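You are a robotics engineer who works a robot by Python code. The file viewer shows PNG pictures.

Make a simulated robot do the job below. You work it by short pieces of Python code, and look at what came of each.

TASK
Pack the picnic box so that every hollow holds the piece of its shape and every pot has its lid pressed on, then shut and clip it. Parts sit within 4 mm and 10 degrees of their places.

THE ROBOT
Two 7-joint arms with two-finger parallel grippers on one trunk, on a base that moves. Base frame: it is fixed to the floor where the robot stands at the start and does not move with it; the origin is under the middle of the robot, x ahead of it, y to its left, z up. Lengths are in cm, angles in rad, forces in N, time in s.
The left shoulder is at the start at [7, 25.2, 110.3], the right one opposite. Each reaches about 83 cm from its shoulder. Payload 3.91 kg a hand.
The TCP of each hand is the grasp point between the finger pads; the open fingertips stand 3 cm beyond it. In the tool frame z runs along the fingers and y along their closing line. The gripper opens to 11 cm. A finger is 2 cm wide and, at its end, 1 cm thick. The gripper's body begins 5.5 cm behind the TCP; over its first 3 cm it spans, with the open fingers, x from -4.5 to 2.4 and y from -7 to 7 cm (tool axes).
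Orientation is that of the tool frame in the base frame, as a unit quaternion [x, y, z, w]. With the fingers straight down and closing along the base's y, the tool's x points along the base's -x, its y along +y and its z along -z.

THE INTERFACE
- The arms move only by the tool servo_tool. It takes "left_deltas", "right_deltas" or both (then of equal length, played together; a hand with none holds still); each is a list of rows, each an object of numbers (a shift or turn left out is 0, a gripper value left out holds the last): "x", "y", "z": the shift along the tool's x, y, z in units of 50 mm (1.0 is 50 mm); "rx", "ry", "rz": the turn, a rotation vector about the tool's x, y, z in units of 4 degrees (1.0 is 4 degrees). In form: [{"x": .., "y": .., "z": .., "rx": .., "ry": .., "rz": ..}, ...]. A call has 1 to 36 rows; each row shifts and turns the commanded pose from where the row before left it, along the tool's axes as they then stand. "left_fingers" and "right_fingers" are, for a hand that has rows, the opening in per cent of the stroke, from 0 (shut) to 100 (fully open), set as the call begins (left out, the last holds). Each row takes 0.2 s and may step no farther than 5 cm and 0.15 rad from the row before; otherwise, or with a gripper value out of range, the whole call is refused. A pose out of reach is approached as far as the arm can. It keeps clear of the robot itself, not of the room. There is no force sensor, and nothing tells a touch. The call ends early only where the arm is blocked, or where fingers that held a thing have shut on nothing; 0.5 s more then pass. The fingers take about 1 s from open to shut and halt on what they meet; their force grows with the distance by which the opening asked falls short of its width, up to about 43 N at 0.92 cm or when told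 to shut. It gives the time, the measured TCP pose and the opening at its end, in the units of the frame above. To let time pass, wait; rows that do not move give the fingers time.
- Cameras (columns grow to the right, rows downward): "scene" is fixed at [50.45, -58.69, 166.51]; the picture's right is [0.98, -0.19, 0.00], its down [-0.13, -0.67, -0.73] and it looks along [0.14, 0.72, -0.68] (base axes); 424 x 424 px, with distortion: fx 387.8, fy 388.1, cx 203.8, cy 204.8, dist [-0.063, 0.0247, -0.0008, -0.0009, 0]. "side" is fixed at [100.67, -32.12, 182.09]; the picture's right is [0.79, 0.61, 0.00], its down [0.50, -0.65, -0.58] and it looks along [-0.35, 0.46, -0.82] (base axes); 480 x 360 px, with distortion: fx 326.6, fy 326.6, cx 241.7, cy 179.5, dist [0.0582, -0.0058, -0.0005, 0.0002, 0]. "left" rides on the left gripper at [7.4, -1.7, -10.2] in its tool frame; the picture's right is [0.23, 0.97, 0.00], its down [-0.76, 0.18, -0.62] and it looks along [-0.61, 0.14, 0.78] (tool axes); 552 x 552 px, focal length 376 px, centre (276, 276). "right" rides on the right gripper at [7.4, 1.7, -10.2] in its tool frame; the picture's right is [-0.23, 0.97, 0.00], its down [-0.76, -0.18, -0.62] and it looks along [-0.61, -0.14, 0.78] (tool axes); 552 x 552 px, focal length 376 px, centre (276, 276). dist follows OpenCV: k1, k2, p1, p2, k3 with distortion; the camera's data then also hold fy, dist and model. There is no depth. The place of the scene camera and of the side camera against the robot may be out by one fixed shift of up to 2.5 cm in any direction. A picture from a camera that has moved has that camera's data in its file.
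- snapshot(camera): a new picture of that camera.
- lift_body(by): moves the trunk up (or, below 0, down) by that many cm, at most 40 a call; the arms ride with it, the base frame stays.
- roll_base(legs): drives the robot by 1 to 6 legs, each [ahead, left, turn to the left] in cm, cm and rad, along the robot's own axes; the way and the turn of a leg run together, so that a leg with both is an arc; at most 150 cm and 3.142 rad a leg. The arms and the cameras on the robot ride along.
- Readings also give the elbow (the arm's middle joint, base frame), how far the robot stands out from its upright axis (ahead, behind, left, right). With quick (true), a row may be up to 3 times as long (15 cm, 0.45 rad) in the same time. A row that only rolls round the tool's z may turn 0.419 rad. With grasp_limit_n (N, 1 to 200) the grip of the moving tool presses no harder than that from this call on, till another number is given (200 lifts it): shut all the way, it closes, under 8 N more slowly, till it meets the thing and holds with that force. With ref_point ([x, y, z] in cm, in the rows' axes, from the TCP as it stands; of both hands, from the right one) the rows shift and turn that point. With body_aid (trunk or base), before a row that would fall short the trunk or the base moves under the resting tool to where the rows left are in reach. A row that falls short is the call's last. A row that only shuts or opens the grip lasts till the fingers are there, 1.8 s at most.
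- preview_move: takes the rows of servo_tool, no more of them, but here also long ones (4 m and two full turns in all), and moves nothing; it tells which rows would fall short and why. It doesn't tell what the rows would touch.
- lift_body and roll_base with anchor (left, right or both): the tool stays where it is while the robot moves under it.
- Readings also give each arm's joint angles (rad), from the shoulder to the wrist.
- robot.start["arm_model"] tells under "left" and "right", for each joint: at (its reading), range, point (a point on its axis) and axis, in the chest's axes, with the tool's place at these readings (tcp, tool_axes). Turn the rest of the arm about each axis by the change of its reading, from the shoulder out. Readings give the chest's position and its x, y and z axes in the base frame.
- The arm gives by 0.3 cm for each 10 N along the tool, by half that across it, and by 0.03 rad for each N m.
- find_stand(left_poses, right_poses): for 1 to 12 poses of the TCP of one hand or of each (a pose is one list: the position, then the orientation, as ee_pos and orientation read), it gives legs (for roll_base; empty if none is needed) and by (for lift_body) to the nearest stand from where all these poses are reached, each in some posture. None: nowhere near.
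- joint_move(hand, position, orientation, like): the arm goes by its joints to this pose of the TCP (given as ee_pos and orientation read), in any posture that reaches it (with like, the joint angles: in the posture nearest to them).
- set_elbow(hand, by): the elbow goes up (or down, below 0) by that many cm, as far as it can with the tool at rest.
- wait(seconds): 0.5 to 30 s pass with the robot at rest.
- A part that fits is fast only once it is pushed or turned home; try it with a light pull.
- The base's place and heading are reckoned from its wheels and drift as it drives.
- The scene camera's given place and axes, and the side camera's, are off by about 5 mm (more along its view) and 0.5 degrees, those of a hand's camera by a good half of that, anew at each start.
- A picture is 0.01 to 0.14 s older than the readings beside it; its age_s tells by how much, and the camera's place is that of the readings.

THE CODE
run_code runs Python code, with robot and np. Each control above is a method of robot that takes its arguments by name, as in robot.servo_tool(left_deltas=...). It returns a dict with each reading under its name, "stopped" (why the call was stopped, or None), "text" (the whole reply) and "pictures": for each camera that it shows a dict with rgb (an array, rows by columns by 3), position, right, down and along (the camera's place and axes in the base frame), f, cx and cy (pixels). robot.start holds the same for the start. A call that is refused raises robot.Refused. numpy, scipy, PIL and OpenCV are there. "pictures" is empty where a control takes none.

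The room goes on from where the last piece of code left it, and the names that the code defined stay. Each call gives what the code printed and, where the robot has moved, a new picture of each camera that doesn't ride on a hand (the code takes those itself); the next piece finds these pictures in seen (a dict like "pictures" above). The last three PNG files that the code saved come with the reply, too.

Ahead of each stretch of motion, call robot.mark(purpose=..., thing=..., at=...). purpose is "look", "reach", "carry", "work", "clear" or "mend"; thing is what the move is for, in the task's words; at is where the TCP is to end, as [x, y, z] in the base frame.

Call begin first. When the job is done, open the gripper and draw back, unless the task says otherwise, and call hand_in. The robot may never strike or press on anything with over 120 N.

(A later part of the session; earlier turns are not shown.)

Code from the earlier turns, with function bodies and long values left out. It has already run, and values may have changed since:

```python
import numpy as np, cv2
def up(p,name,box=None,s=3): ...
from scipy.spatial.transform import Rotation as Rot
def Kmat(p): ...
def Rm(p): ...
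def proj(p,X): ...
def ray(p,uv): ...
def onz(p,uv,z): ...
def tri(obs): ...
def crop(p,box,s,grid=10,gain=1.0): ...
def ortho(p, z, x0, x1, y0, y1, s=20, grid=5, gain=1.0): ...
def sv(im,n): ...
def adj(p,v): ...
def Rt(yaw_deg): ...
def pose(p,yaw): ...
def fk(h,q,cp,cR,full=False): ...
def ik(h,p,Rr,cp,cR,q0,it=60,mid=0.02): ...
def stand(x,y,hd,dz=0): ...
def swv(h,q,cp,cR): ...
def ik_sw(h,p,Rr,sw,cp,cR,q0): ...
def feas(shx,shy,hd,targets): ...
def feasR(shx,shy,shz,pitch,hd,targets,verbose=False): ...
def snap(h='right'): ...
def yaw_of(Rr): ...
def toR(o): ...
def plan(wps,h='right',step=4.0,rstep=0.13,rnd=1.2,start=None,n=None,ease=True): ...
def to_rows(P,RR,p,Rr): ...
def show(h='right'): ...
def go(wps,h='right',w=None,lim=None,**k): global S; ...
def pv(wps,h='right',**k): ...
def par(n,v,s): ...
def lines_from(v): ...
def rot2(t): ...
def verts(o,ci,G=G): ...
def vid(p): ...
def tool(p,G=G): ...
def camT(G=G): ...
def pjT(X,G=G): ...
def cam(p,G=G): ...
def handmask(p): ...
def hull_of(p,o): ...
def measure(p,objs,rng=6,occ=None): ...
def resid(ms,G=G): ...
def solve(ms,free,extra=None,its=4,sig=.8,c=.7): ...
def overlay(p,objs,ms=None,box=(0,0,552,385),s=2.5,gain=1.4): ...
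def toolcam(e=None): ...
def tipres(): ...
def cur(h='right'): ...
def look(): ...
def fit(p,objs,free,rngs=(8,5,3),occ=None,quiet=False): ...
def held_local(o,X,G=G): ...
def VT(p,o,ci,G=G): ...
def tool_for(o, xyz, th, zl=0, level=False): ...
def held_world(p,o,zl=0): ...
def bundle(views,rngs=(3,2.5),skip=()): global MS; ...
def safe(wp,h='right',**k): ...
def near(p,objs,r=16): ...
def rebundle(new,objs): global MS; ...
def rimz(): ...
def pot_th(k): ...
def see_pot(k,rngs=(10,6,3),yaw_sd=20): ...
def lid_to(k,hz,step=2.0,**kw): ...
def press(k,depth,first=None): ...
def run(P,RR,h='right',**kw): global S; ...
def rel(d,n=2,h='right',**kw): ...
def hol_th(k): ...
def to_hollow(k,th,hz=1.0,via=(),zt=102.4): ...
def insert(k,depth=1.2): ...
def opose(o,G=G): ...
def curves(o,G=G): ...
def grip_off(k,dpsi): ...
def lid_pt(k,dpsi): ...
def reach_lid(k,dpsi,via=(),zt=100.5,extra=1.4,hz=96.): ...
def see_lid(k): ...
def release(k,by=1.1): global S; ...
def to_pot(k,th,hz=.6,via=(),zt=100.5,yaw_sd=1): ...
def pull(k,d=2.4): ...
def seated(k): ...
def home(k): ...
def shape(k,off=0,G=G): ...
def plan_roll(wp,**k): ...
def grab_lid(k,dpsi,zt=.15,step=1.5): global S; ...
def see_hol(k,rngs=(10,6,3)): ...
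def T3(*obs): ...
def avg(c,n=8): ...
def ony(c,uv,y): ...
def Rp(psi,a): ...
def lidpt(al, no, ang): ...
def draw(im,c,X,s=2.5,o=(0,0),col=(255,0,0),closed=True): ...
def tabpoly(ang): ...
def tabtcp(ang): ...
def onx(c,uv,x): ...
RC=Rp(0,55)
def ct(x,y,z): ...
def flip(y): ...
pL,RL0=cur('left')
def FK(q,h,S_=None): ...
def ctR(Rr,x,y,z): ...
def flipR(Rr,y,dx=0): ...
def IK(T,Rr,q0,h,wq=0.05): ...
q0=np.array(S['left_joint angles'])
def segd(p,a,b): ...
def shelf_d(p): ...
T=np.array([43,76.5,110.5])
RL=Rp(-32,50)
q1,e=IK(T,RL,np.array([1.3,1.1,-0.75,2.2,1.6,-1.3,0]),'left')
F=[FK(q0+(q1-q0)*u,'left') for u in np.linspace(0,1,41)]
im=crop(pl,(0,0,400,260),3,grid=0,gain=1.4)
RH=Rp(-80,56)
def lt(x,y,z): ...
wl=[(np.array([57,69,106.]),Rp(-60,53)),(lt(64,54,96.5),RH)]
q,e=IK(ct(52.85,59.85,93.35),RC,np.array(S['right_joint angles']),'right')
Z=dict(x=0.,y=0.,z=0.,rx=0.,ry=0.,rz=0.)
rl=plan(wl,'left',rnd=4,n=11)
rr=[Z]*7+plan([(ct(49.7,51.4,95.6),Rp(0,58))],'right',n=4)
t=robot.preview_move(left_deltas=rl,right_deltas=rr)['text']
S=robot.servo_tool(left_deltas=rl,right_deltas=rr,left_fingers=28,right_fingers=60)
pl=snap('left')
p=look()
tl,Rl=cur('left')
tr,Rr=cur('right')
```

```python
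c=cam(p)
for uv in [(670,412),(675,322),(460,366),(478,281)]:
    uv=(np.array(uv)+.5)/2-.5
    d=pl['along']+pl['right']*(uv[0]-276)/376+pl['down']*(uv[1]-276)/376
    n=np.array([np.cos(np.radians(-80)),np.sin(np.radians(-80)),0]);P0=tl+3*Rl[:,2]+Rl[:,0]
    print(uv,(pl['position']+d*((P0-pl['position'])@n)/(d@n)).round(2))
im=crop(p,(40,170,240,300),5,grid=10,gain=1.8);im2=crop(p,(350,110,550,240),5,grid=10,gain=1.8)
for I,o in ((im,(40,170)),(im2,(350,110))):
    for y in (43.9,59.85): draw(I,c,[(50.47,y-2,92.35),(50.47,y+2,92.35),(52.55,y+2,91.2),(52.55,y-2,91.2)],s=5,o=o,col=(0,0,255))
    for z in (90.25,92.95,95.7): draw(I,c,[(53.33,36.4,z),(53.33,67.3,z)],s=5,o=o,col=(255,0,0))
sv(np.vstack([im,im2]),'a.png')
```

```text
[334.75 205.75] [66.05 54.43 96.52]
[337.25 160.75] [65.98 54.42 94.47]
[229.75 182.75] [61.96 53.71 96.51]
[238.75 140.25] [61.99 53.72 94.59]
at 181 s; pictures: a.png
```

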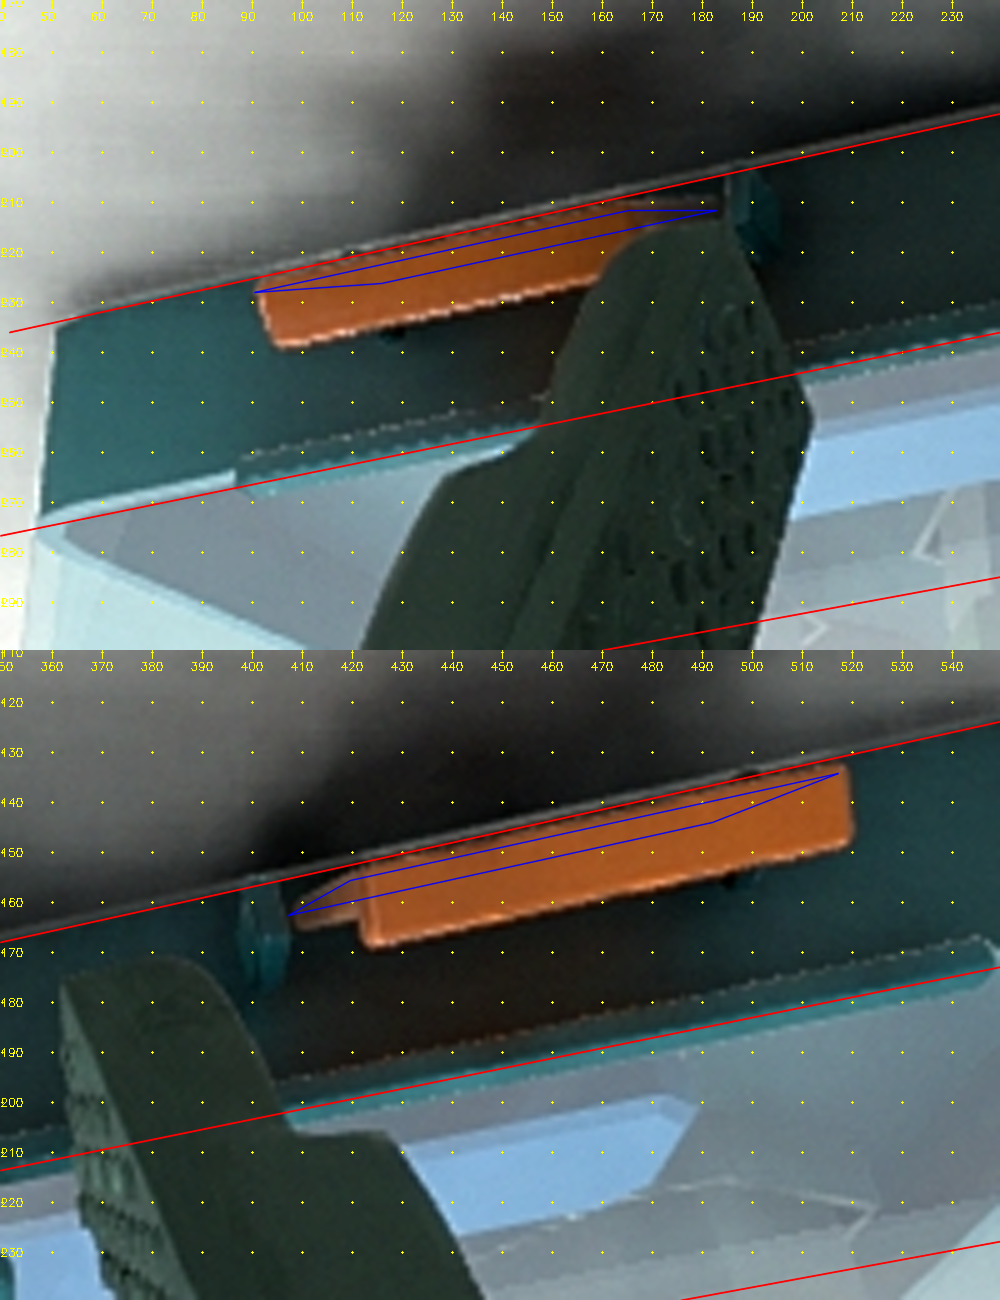

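```python
wr=[(ct(49.3,46,93.2),RC),(ct(49.7,43.9,91.95),RC)]
rr=plan(wr,'right',n=6,rnd=1.5)
tl,Rl=cur('left')
rl=to_rows(np.array([tl+[0,0,-d] for d in (.35,.7,.95,1.15,1.3,1.45)]),[Rl]*6,tl,Rl)
t=robot.preview_move(left_deltas=rl,right_deltas=rr)['text'];print(t);assert 'every row is in reach' in t
robot.mark(purpose='reach',thing='clip of the picnic box',at=wr[-1][0].round(1).tolist())
S=robot.servo_tool(left_deltas=rl,right_deltas=rr,right_fingers=0)
print(S['text'])
def both():
    global pl,p
    pl=snap('left');p=look()
    tl,Rl=cur('left');print('left low corner',(tl+3*Rl[:,2]+Rl[:,0]).round(2));tr,Rr=cur('right');print('right corner',(tr+3*Rr[:,2]-Rr[:,0]).round(2))
    im=crop(p,(0,0,552,400),2,grid=0,gain=1.6);c=cam(p)
    for z in (90.25,92.95): draw(im,c,[(53.33,y,z) for y in np.linspace(36.4,67.3,8) if abs(y-tr[1])<20],s=2,col=(255,0,0),closed=False)
    sv(im,'b.png');sv(crop(pl,(0,0,552,350),2,grid=0,gain=1.3),'a.png')
both()
```

```text
every row is in reach
time: 183.2
left_ee_pos: [63.8, 54.94, 98.73]
left_orientation: [0.612, 0.733, -0.19, 0.227]
left_grip_width: 3.11
left_joint angles: [1.461, 0.154, -1.1, 1.292, 1.524, -1.44, -0.918]
left_elbow: [33.6, 76.63, 108.56]
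right_ee_pos: [47.31, 43.78, 93.78]
right_orientation: [-0.004, 0.954, 0.0, 0.3]
right_grip_width: 4.12
right_joint angles: [1.979, 0.058, -2.072, 2.32, -2.039, 1.728, -0.302]
right_elbow: [61.55, 32.5, 122.88]
left joints allow a turn about the tool's z of: [1.92, -3.84]
right joints allow a turn about the tool's z of: [3.491, -2.793]
trunk travel left (down, up): [-46.6, 4.9]
robot x, y, heading: [17.19, 34.62, 0.521]
stands out: [59.7, 28.0, 35.4, 32.6]
chest position: [18.89, 35.87, 121.68]
chest axes: [[0.8247, 0.4749, -0.3073], [-0.4991, 0.8666, -0.0002], [0.2662, 0.1535, 0.9516]]
left low corner [63.95 54.08 95.69]
right corner [49.79 43.78 91.94]
at 185 s; pictures: scene, side, b.png, a.png
```

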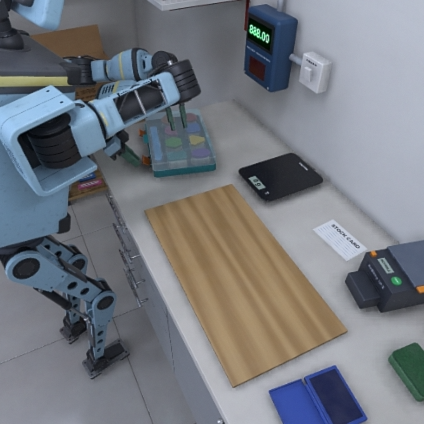

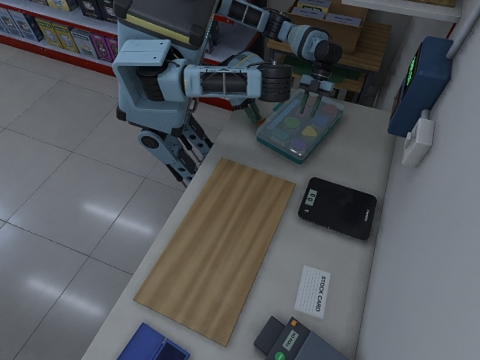

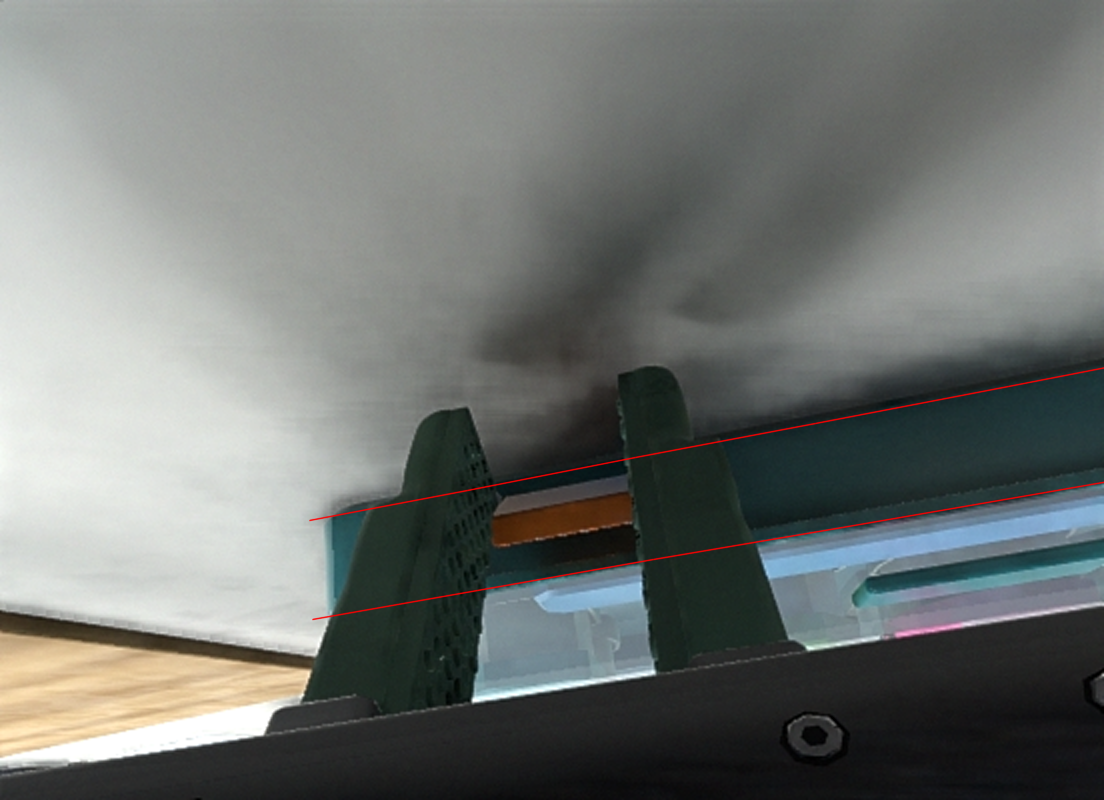

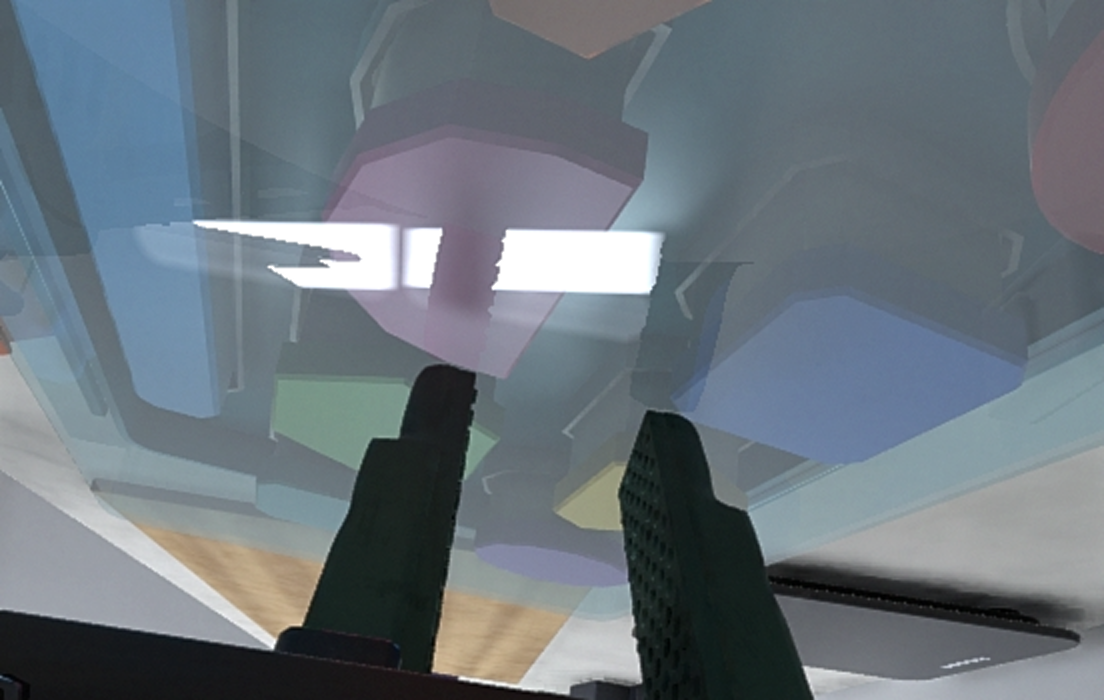

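```python
r_=robot.snapshot(camera='right');print(r_['text'])
sv(crop(r_['pictures']['right'],(130,130,430,350),4,grid=20,gain=1.8),'a.png')
```

```text
taken
at 185 s; pictures: a.png
```

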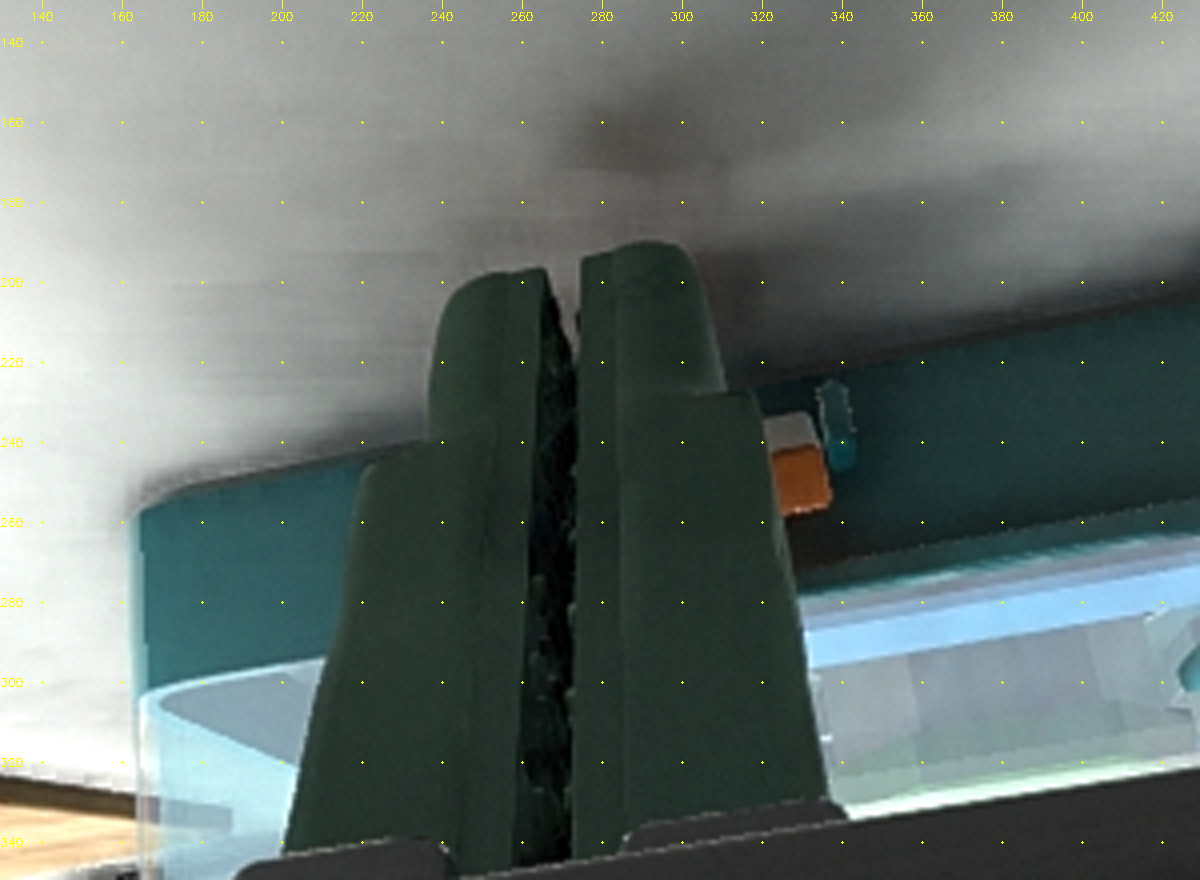

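```python
ARC=[(50.35,91.95),(50.85,92.1),(51.3,92.55),(51.7,92.95),(52.1,93.2),(52.5,93.3),(52.85,93.3)]
robot.mark(purpose='work',thing='clip of the picnic box',at=ct(52.85,43.9,93.3).round(1).tolist())
run([ct(x,43.85,z) for x,z in ARC],[RC]*len(ARC))
both()
sv(crop(p,(130,130,430,350),4,grid=20,gain=1.8),'c.png')
```

```text
t 187.3 right [50.03 43.9  95.19] yaw -0.18 tilt [32.7  -0.25] w 0.02 elb [62.89, 29.66, 125.0] q [2.032, 0.141, -2.059, 2.316, -2.028, 1.689, -0.391] chest [18.94, 35.92, 121.73]  
left low corner [63.95 54.07 95.69]
right corner [52.51 43.8  93.37]
at 187 s; pictures: scene, side, b.png, a.png, c.png
```

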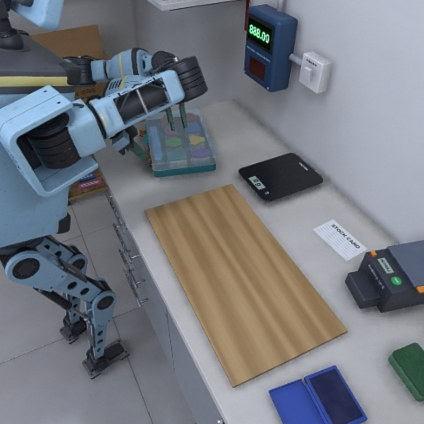

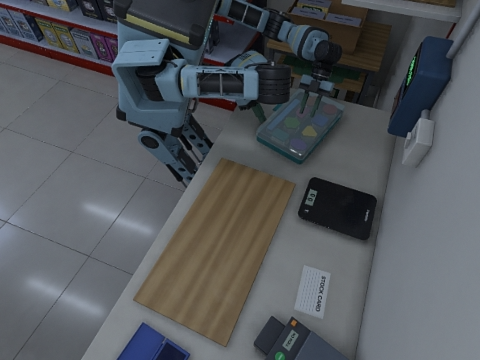

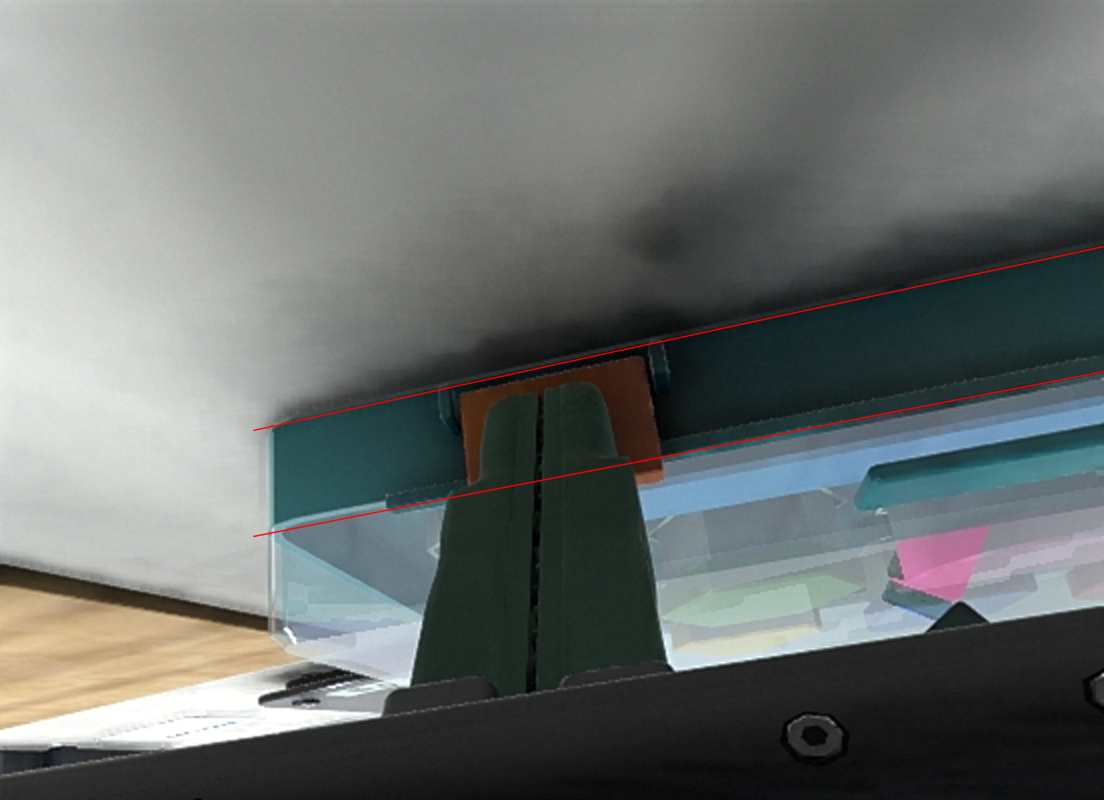

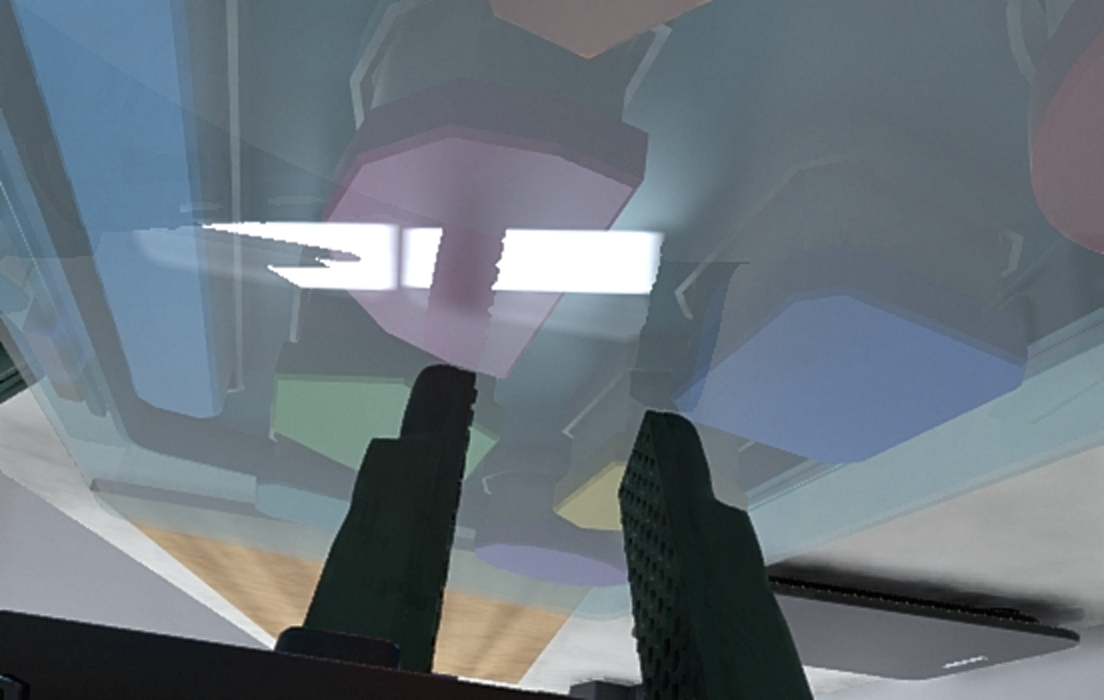

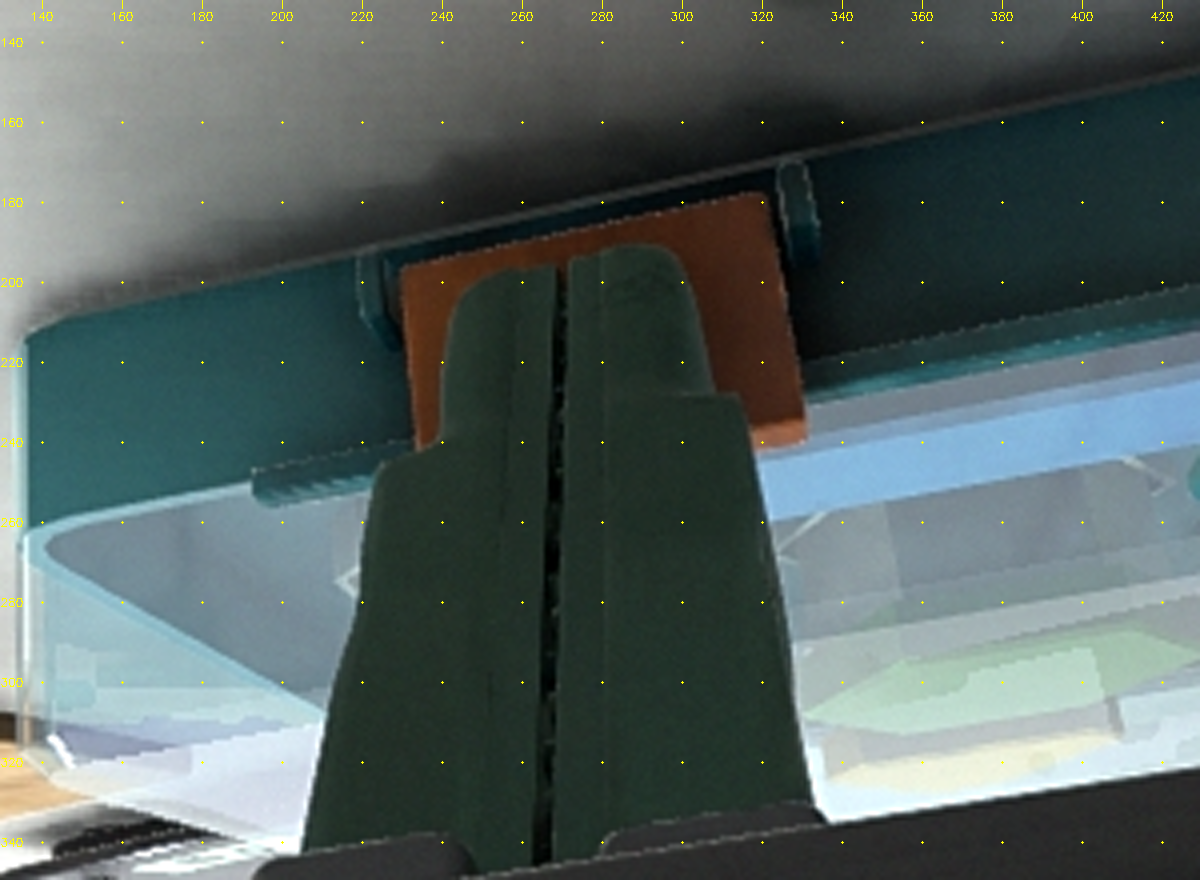

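```python
c=cam(p)
def rayx(c,uv,x):
    d=c['along']+c['right']*(uv[0]-c['cx'])/c['f']+c['down']*(uv[1]-c['cy'])/c['f'];return c['position']+d*(x-c['position'][0])/d[0]
for x in (52.2,52.5,52.8):
    print(x,[rayx(c,uv,x).round(2).tolist() for uv in [(229.8,196.5),(321,177.3),(331,233.5),(233.5,241)]])
print('hook inner',[rayx(c,(331,239.5),x).round(2).tolist() for x in (52.9,53.1,53.3)])
pc1=p
sv(crop(p,(280,160,360,260),10,grid=10,gain=2.2),'a.png')
sv(crop(pl,(0,120,100,240),8,grid=10,gain=1.5),'b.png')
```

```text
52.2 [[52.2, 41.91, 91.15], [52.2, 45.79, 91.17], [52.2, 45.78, 93.68], [52.2, 41.88, 93.2]]
52.5 [[52.5, 41.83, 90.98], [52.5, 45.8, 90.99], [52.5, 45.79, 93.55], [52.5, 41.8, 93.06]]
52.8 [[52.8, 41.75, 90.8], [52.8, 45.8, 90.82], [52.8, 45.79, 93.43], [52.8, 41.71, 92.93]]
hook inner [[52.9, 45.75, 93.65], [53.1, 45.75, 93.57], [53.3, 45.75, 93.49]]
at 187 s; pictures: a.png, b.png
```

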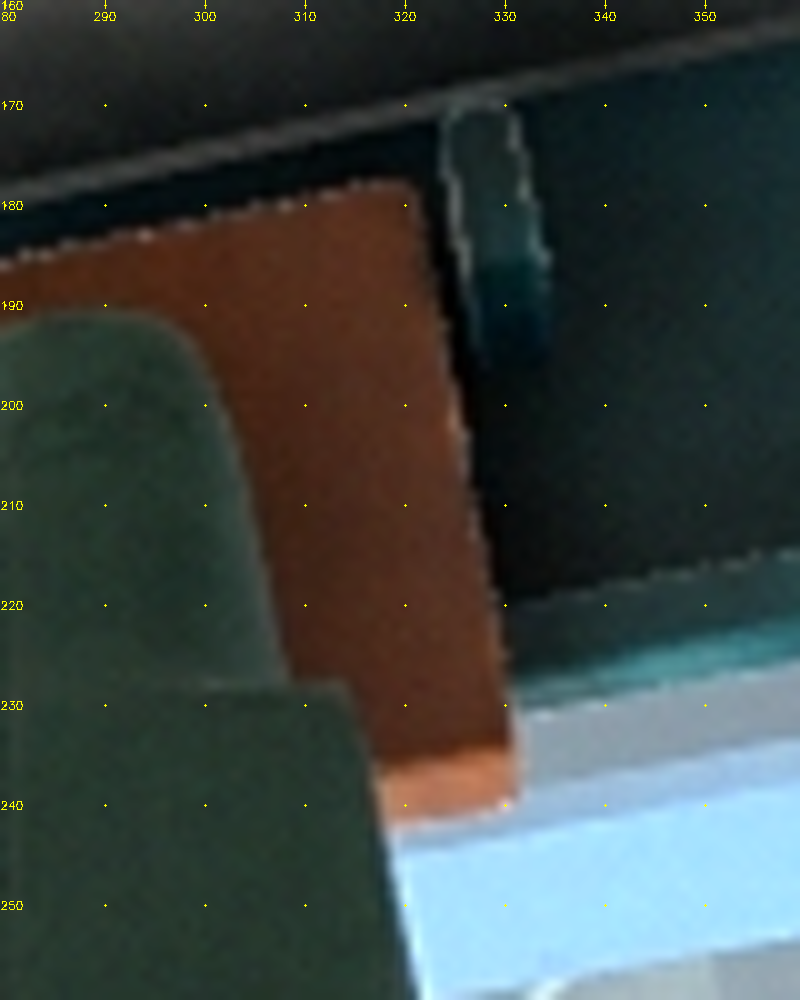

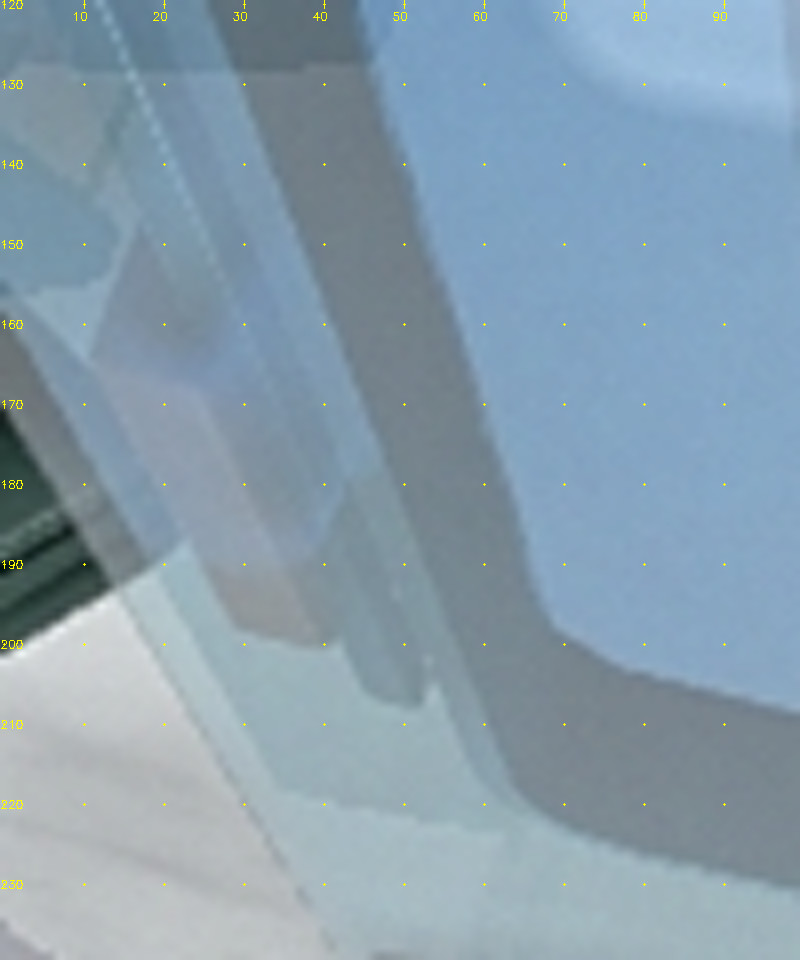

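```python
st=(ct(52.85,43.85,93.3),RC)
wr=[(ct(50.2,44.8,93.3),RC),(ct(49.2,55.5,92.6),RC),(ct(49.65,59.85,91.95),RC)]
safe(wr,start=st,rnd=1.0)
robot.mark(purpose='reach',thing='second clip of the picnic box',at=wr[-1][0].round(1).tolist())
go(wr,start=st,rnd=1.0,n=7)
both()
sv(crop(p,(0,200,200,350),6,grid=20,gain=1.8),'c.png')
```

```text
t 189.1 right [47.24 59.97 93.85] yaw -0.32 tilt [33.  -0.4] w 0.02 elb [55.69, 39.75, 121.37] q [1.937, -0.222, -1.967, 1.703, -1.95, 1.649, -0.635] chest [18.99, 35.93, 121.74]  
left low corner [63.95 54.07 95.69]
right corner [49.74 59.96 91.93]
at 189 s; pictures: scene, side, b.png, a.png, c.png
```

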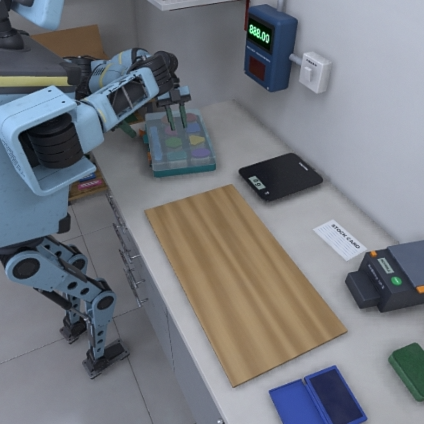

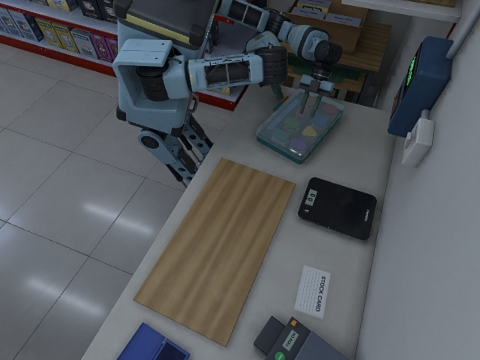

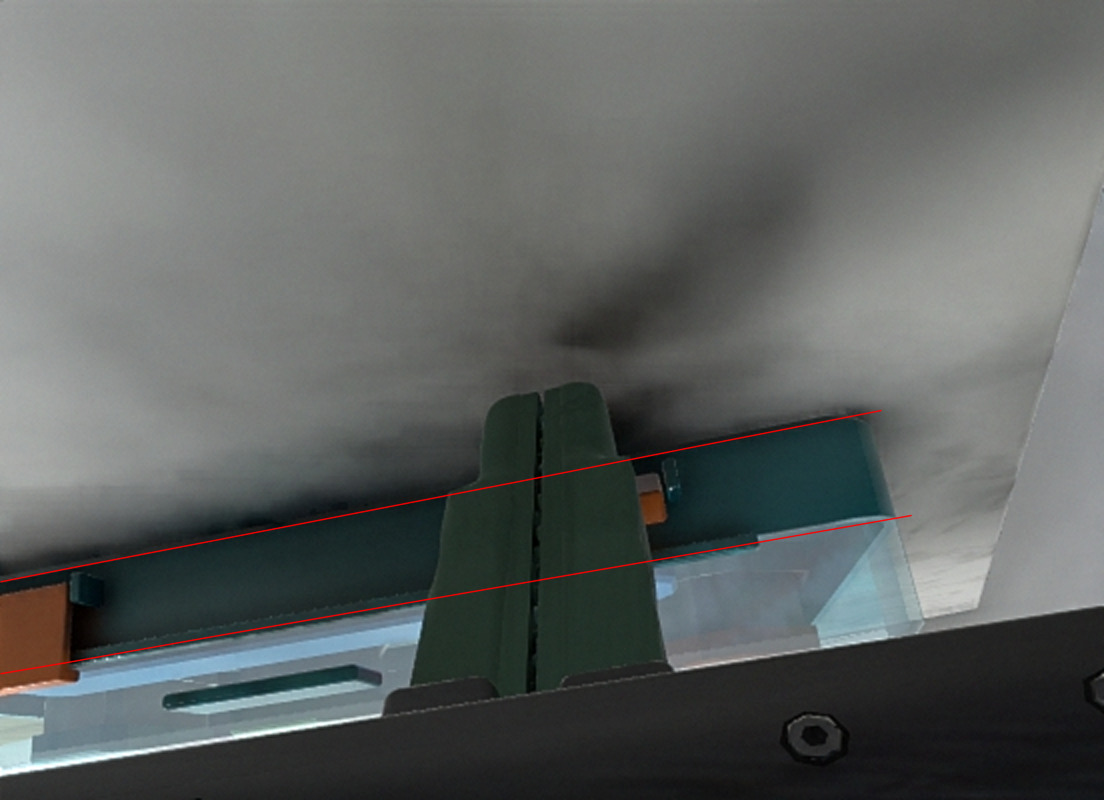

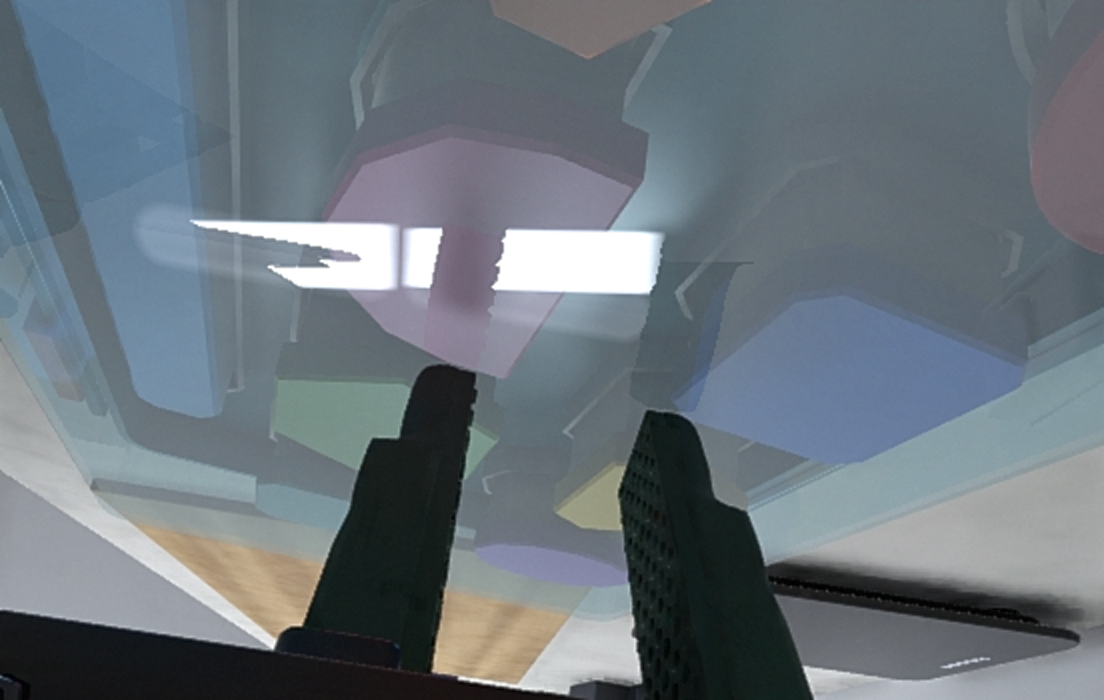

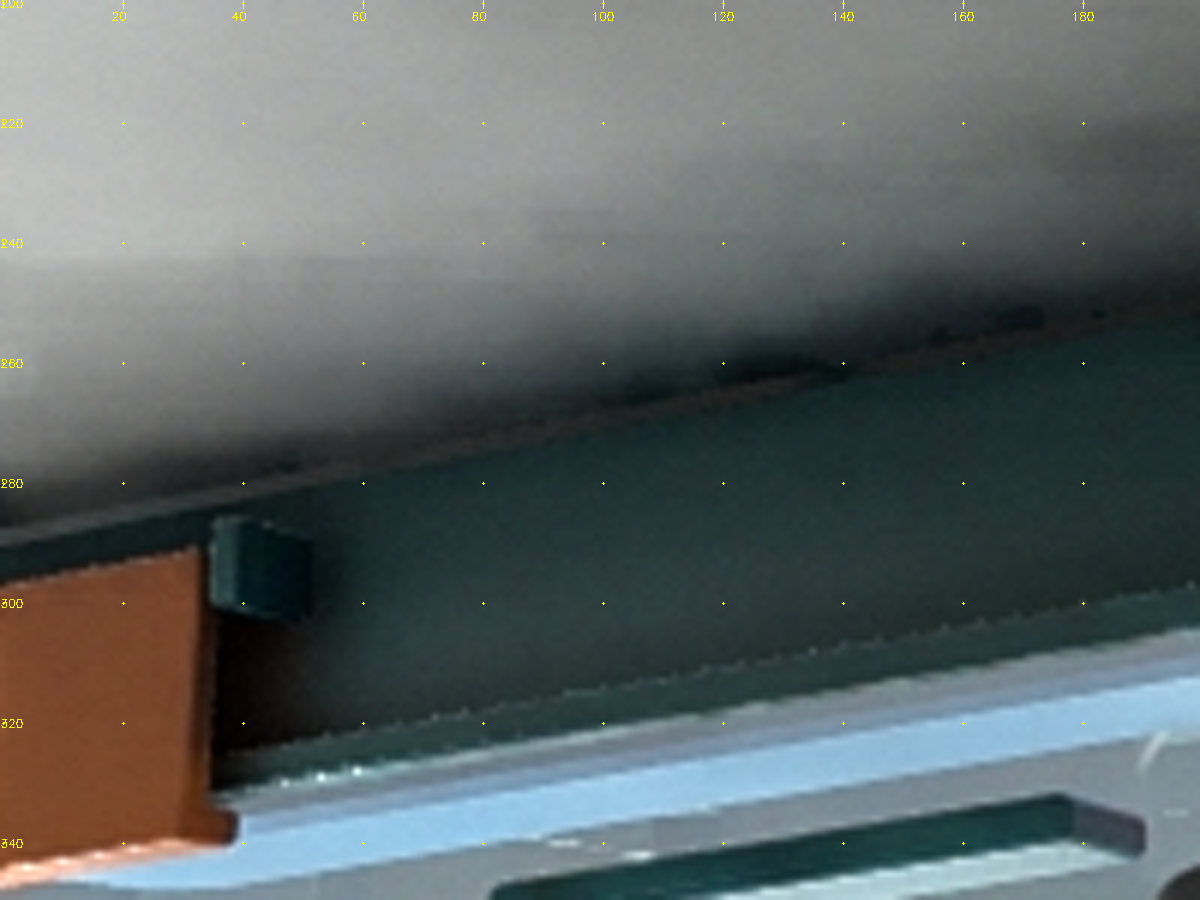

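```python
c=cam(p)
def rayy(c,uv,y):
    d=c['along']+c['right']*(uv[0]-c['cx'])/c['f']+c['down']*(uv[1]-c['cy'])/c['f'];return c['position']+d*(y-c['position'][1])/d[1]
print('clip 1 side',[rayy(c,uv,45.8).round(2).tolist() for uv in [(32.5,290.5),(28.5,339),(39,337)]])
robot.mark(purpose='work',thing='second clip of the picnic box',at=ct(52.85,59.85,93.3).round(1).tolist())
run([ct(x,59.9,z) for x,z in ARC],[RC]*len(ARC))
both()
sv(crop(p,(130,130,430,350),4,grid=20,gain=1.8),'c.png')
```

```text
clip 1 side [[52.51, 45.8, 90.97], [52.47, 45.8, 93.6], [53.15, 45.8, 93.42]]
t 191.0 right [49.94 59.73 95.29] yaw 0.44 tilt [32.7   0.14] w 0.02 elb [57.34, 37.81, 123.1] q [1.977, -0.148, -1.955, 1.726, -1.948, 1.62, -0.703] chest [18.94, 35.93, 121.73]  
left low corner [63.94 54.07 95.69]
right corner [52.48 59.77 93.41]
at 191 s; pictures: scene, side, b.png, a.png, c.png
```

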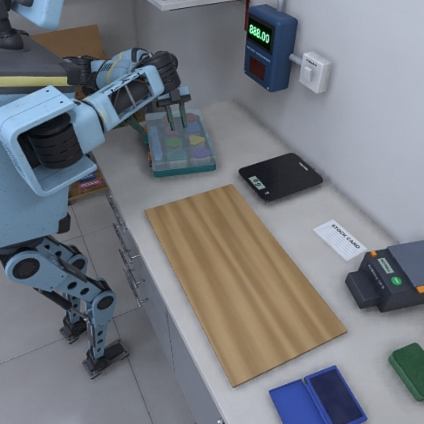

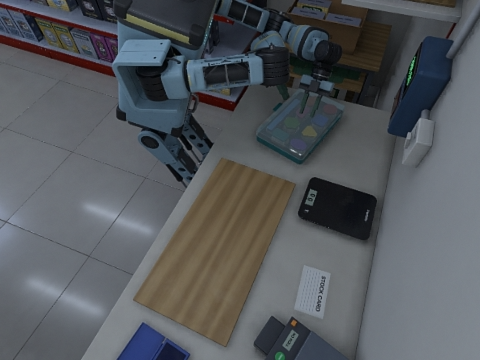

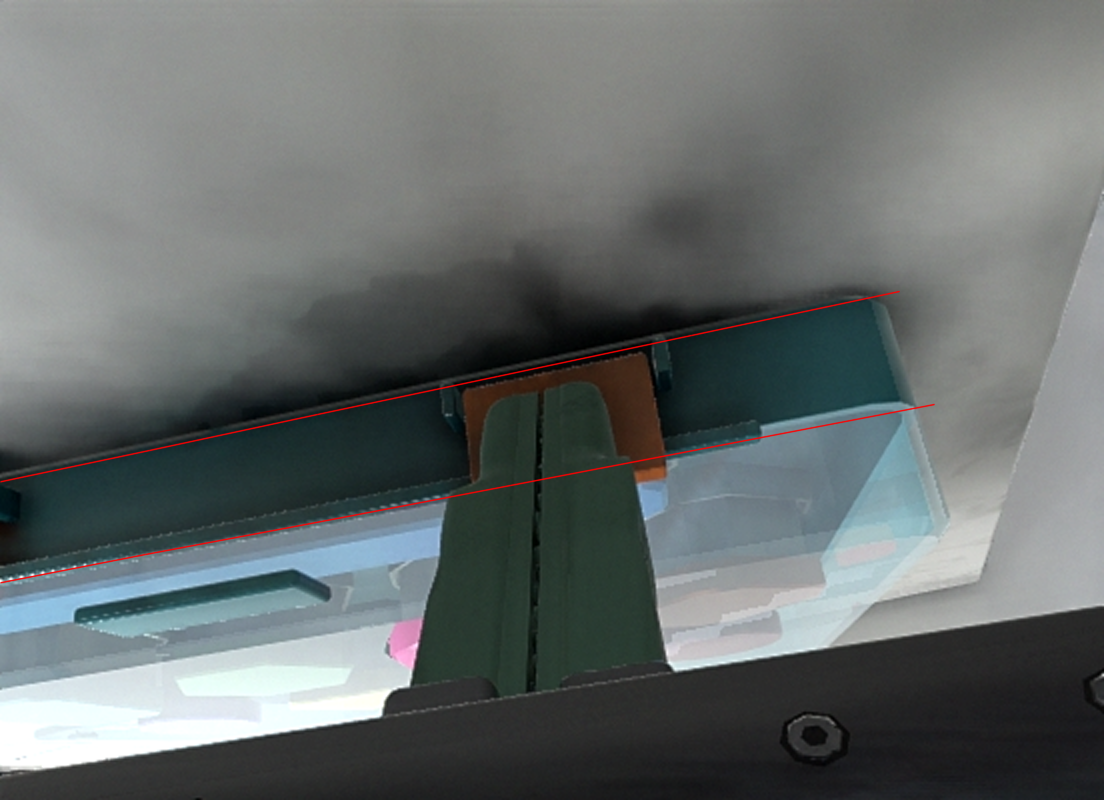

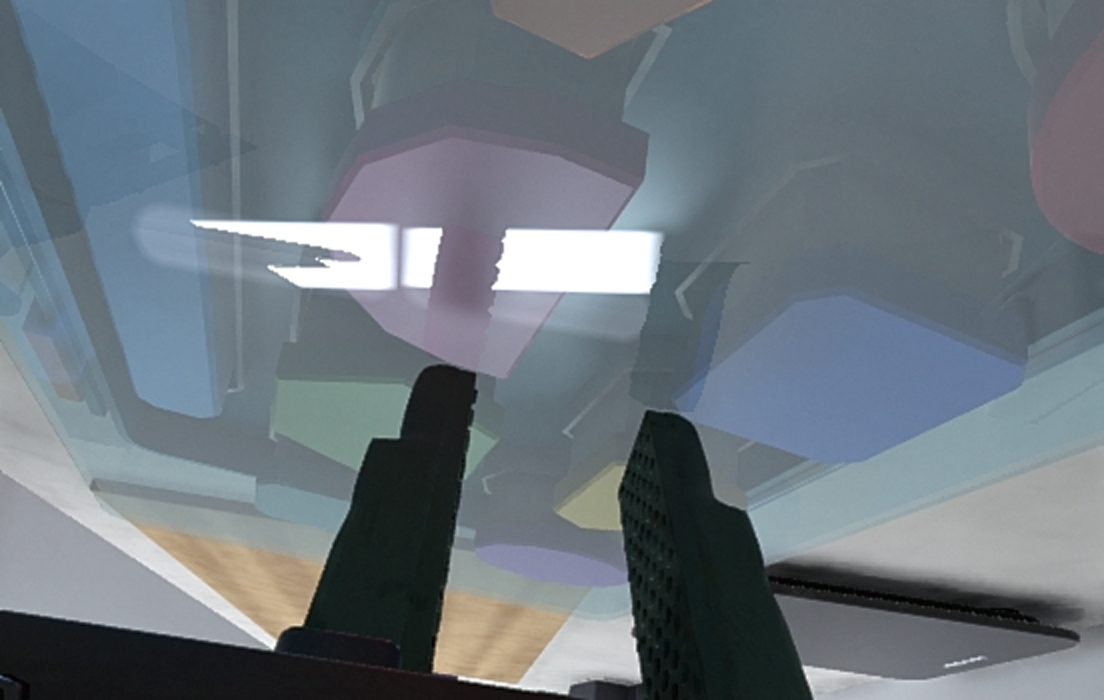

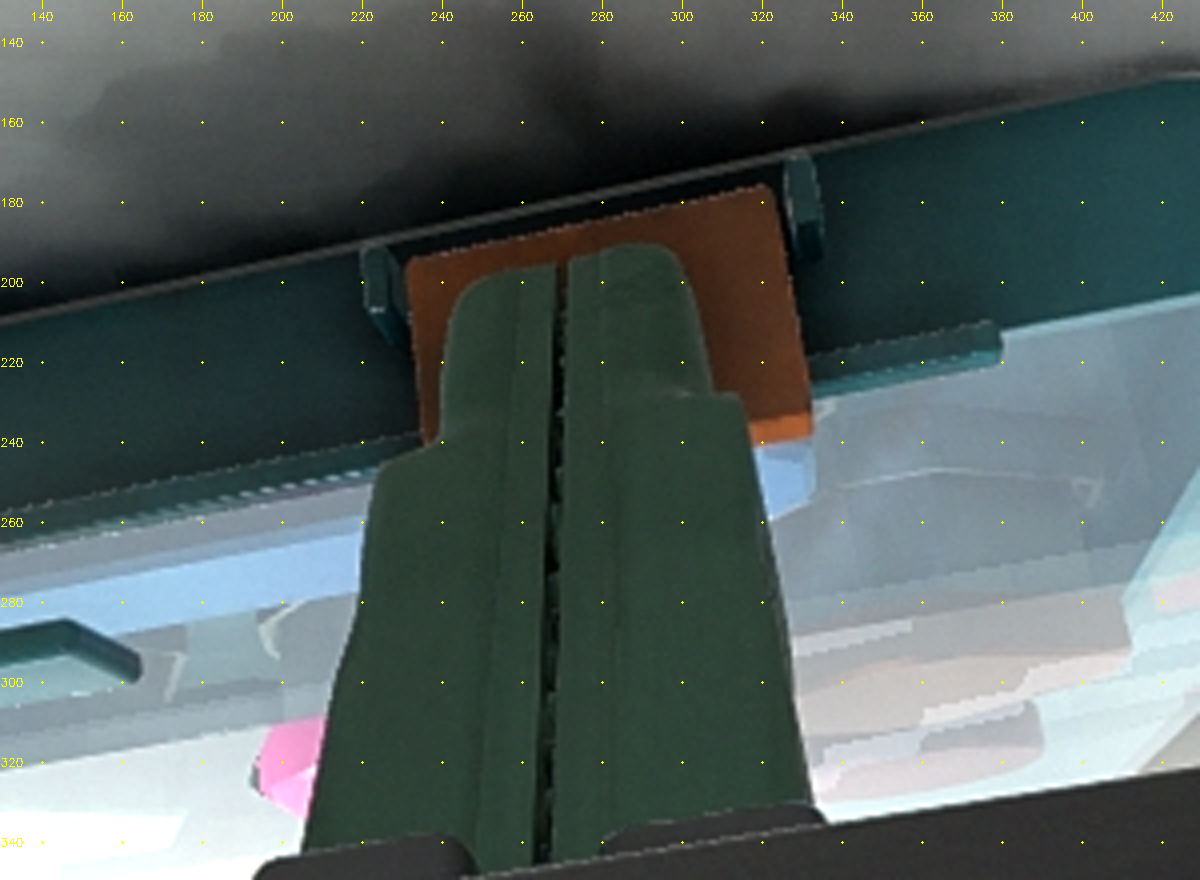

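```python
tl,Rl=cur('left')
wl=[(tl+[-.5,1.5,4],Rl),(np.array([57,67,106.5]),Rp(-66,54))]
wr=[(ct(49.3,59,95),RC),(np.array([42.5,52,102.]),RC)]
rl=plan(wl,'left',n=7,rnd=2);rr=plan(wr,'right',n=7,rnd=2)
t=robot.preview_move(left_deltas=rl,right_deltas=rr)['text'];print(t);assert 'every row is in reach' in t
robot.mark(purpose='clear',thing='picnic box',at=wr[-1][0].round(1).tolist())
S=robot.servo_tool(left_deltas=rl,right_deltas=rr,left_fingers=100,right_fingers=100,grasp_limit_n=200)
print(S['text'])
pl=snap('left');p=look()
sv(crop(pl,(0,0,552,350),2,grid=0,gain=1.3),'a.png');sv(crop(p,(0,50,552,350),2.5,grid=50,gain=1.5),'b.png')
```

```text
every row is in reach
time: 192.8
left_ee_pos: [57.07, 66.9, 106.05]
left_orientation: [0.52, 0.798, -0.167, 0.256]
left_grip_width: 10.97
left_joint angles: [1.452, 0.52, -0.925, 1.634, 1.609, -1.513, -0.691]
left_elbow: [24.89, 85.39, 110.15]
right_ee_pos: [42.8, 52.24, 101.8]
right_orientation: [0.002, 0.953, 0.0, 0.302]
right_grip_width: 10.97
right_joint angles: [2.178, -0.159, -1.848, 2.093, -1.714, 1.717, -0.393]
right_elbow: [56.36, 37.46, 129.5]
left joints allow a turn about the tool's z of: [2.269, -3.665]
right joints allow a turn about the tool's z of: [3.316, -2.618]
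trunk travel left (down, up): [-46.6, 4.9]
robot x, y, heading: [17.19, 34.61, 0.521]
stands out: [58.0, 28.0, 47.7, 31.5]
chest position: [18.89, 35.95, 121.67]
chest axes: [[0.8243, 0.4747, -0.3085], [-0.499, 0.8666, 0.0], [0.2673, 0.1539, 0.9512]]
at 193 s; pictures: scene, side, a.png, b.png
```

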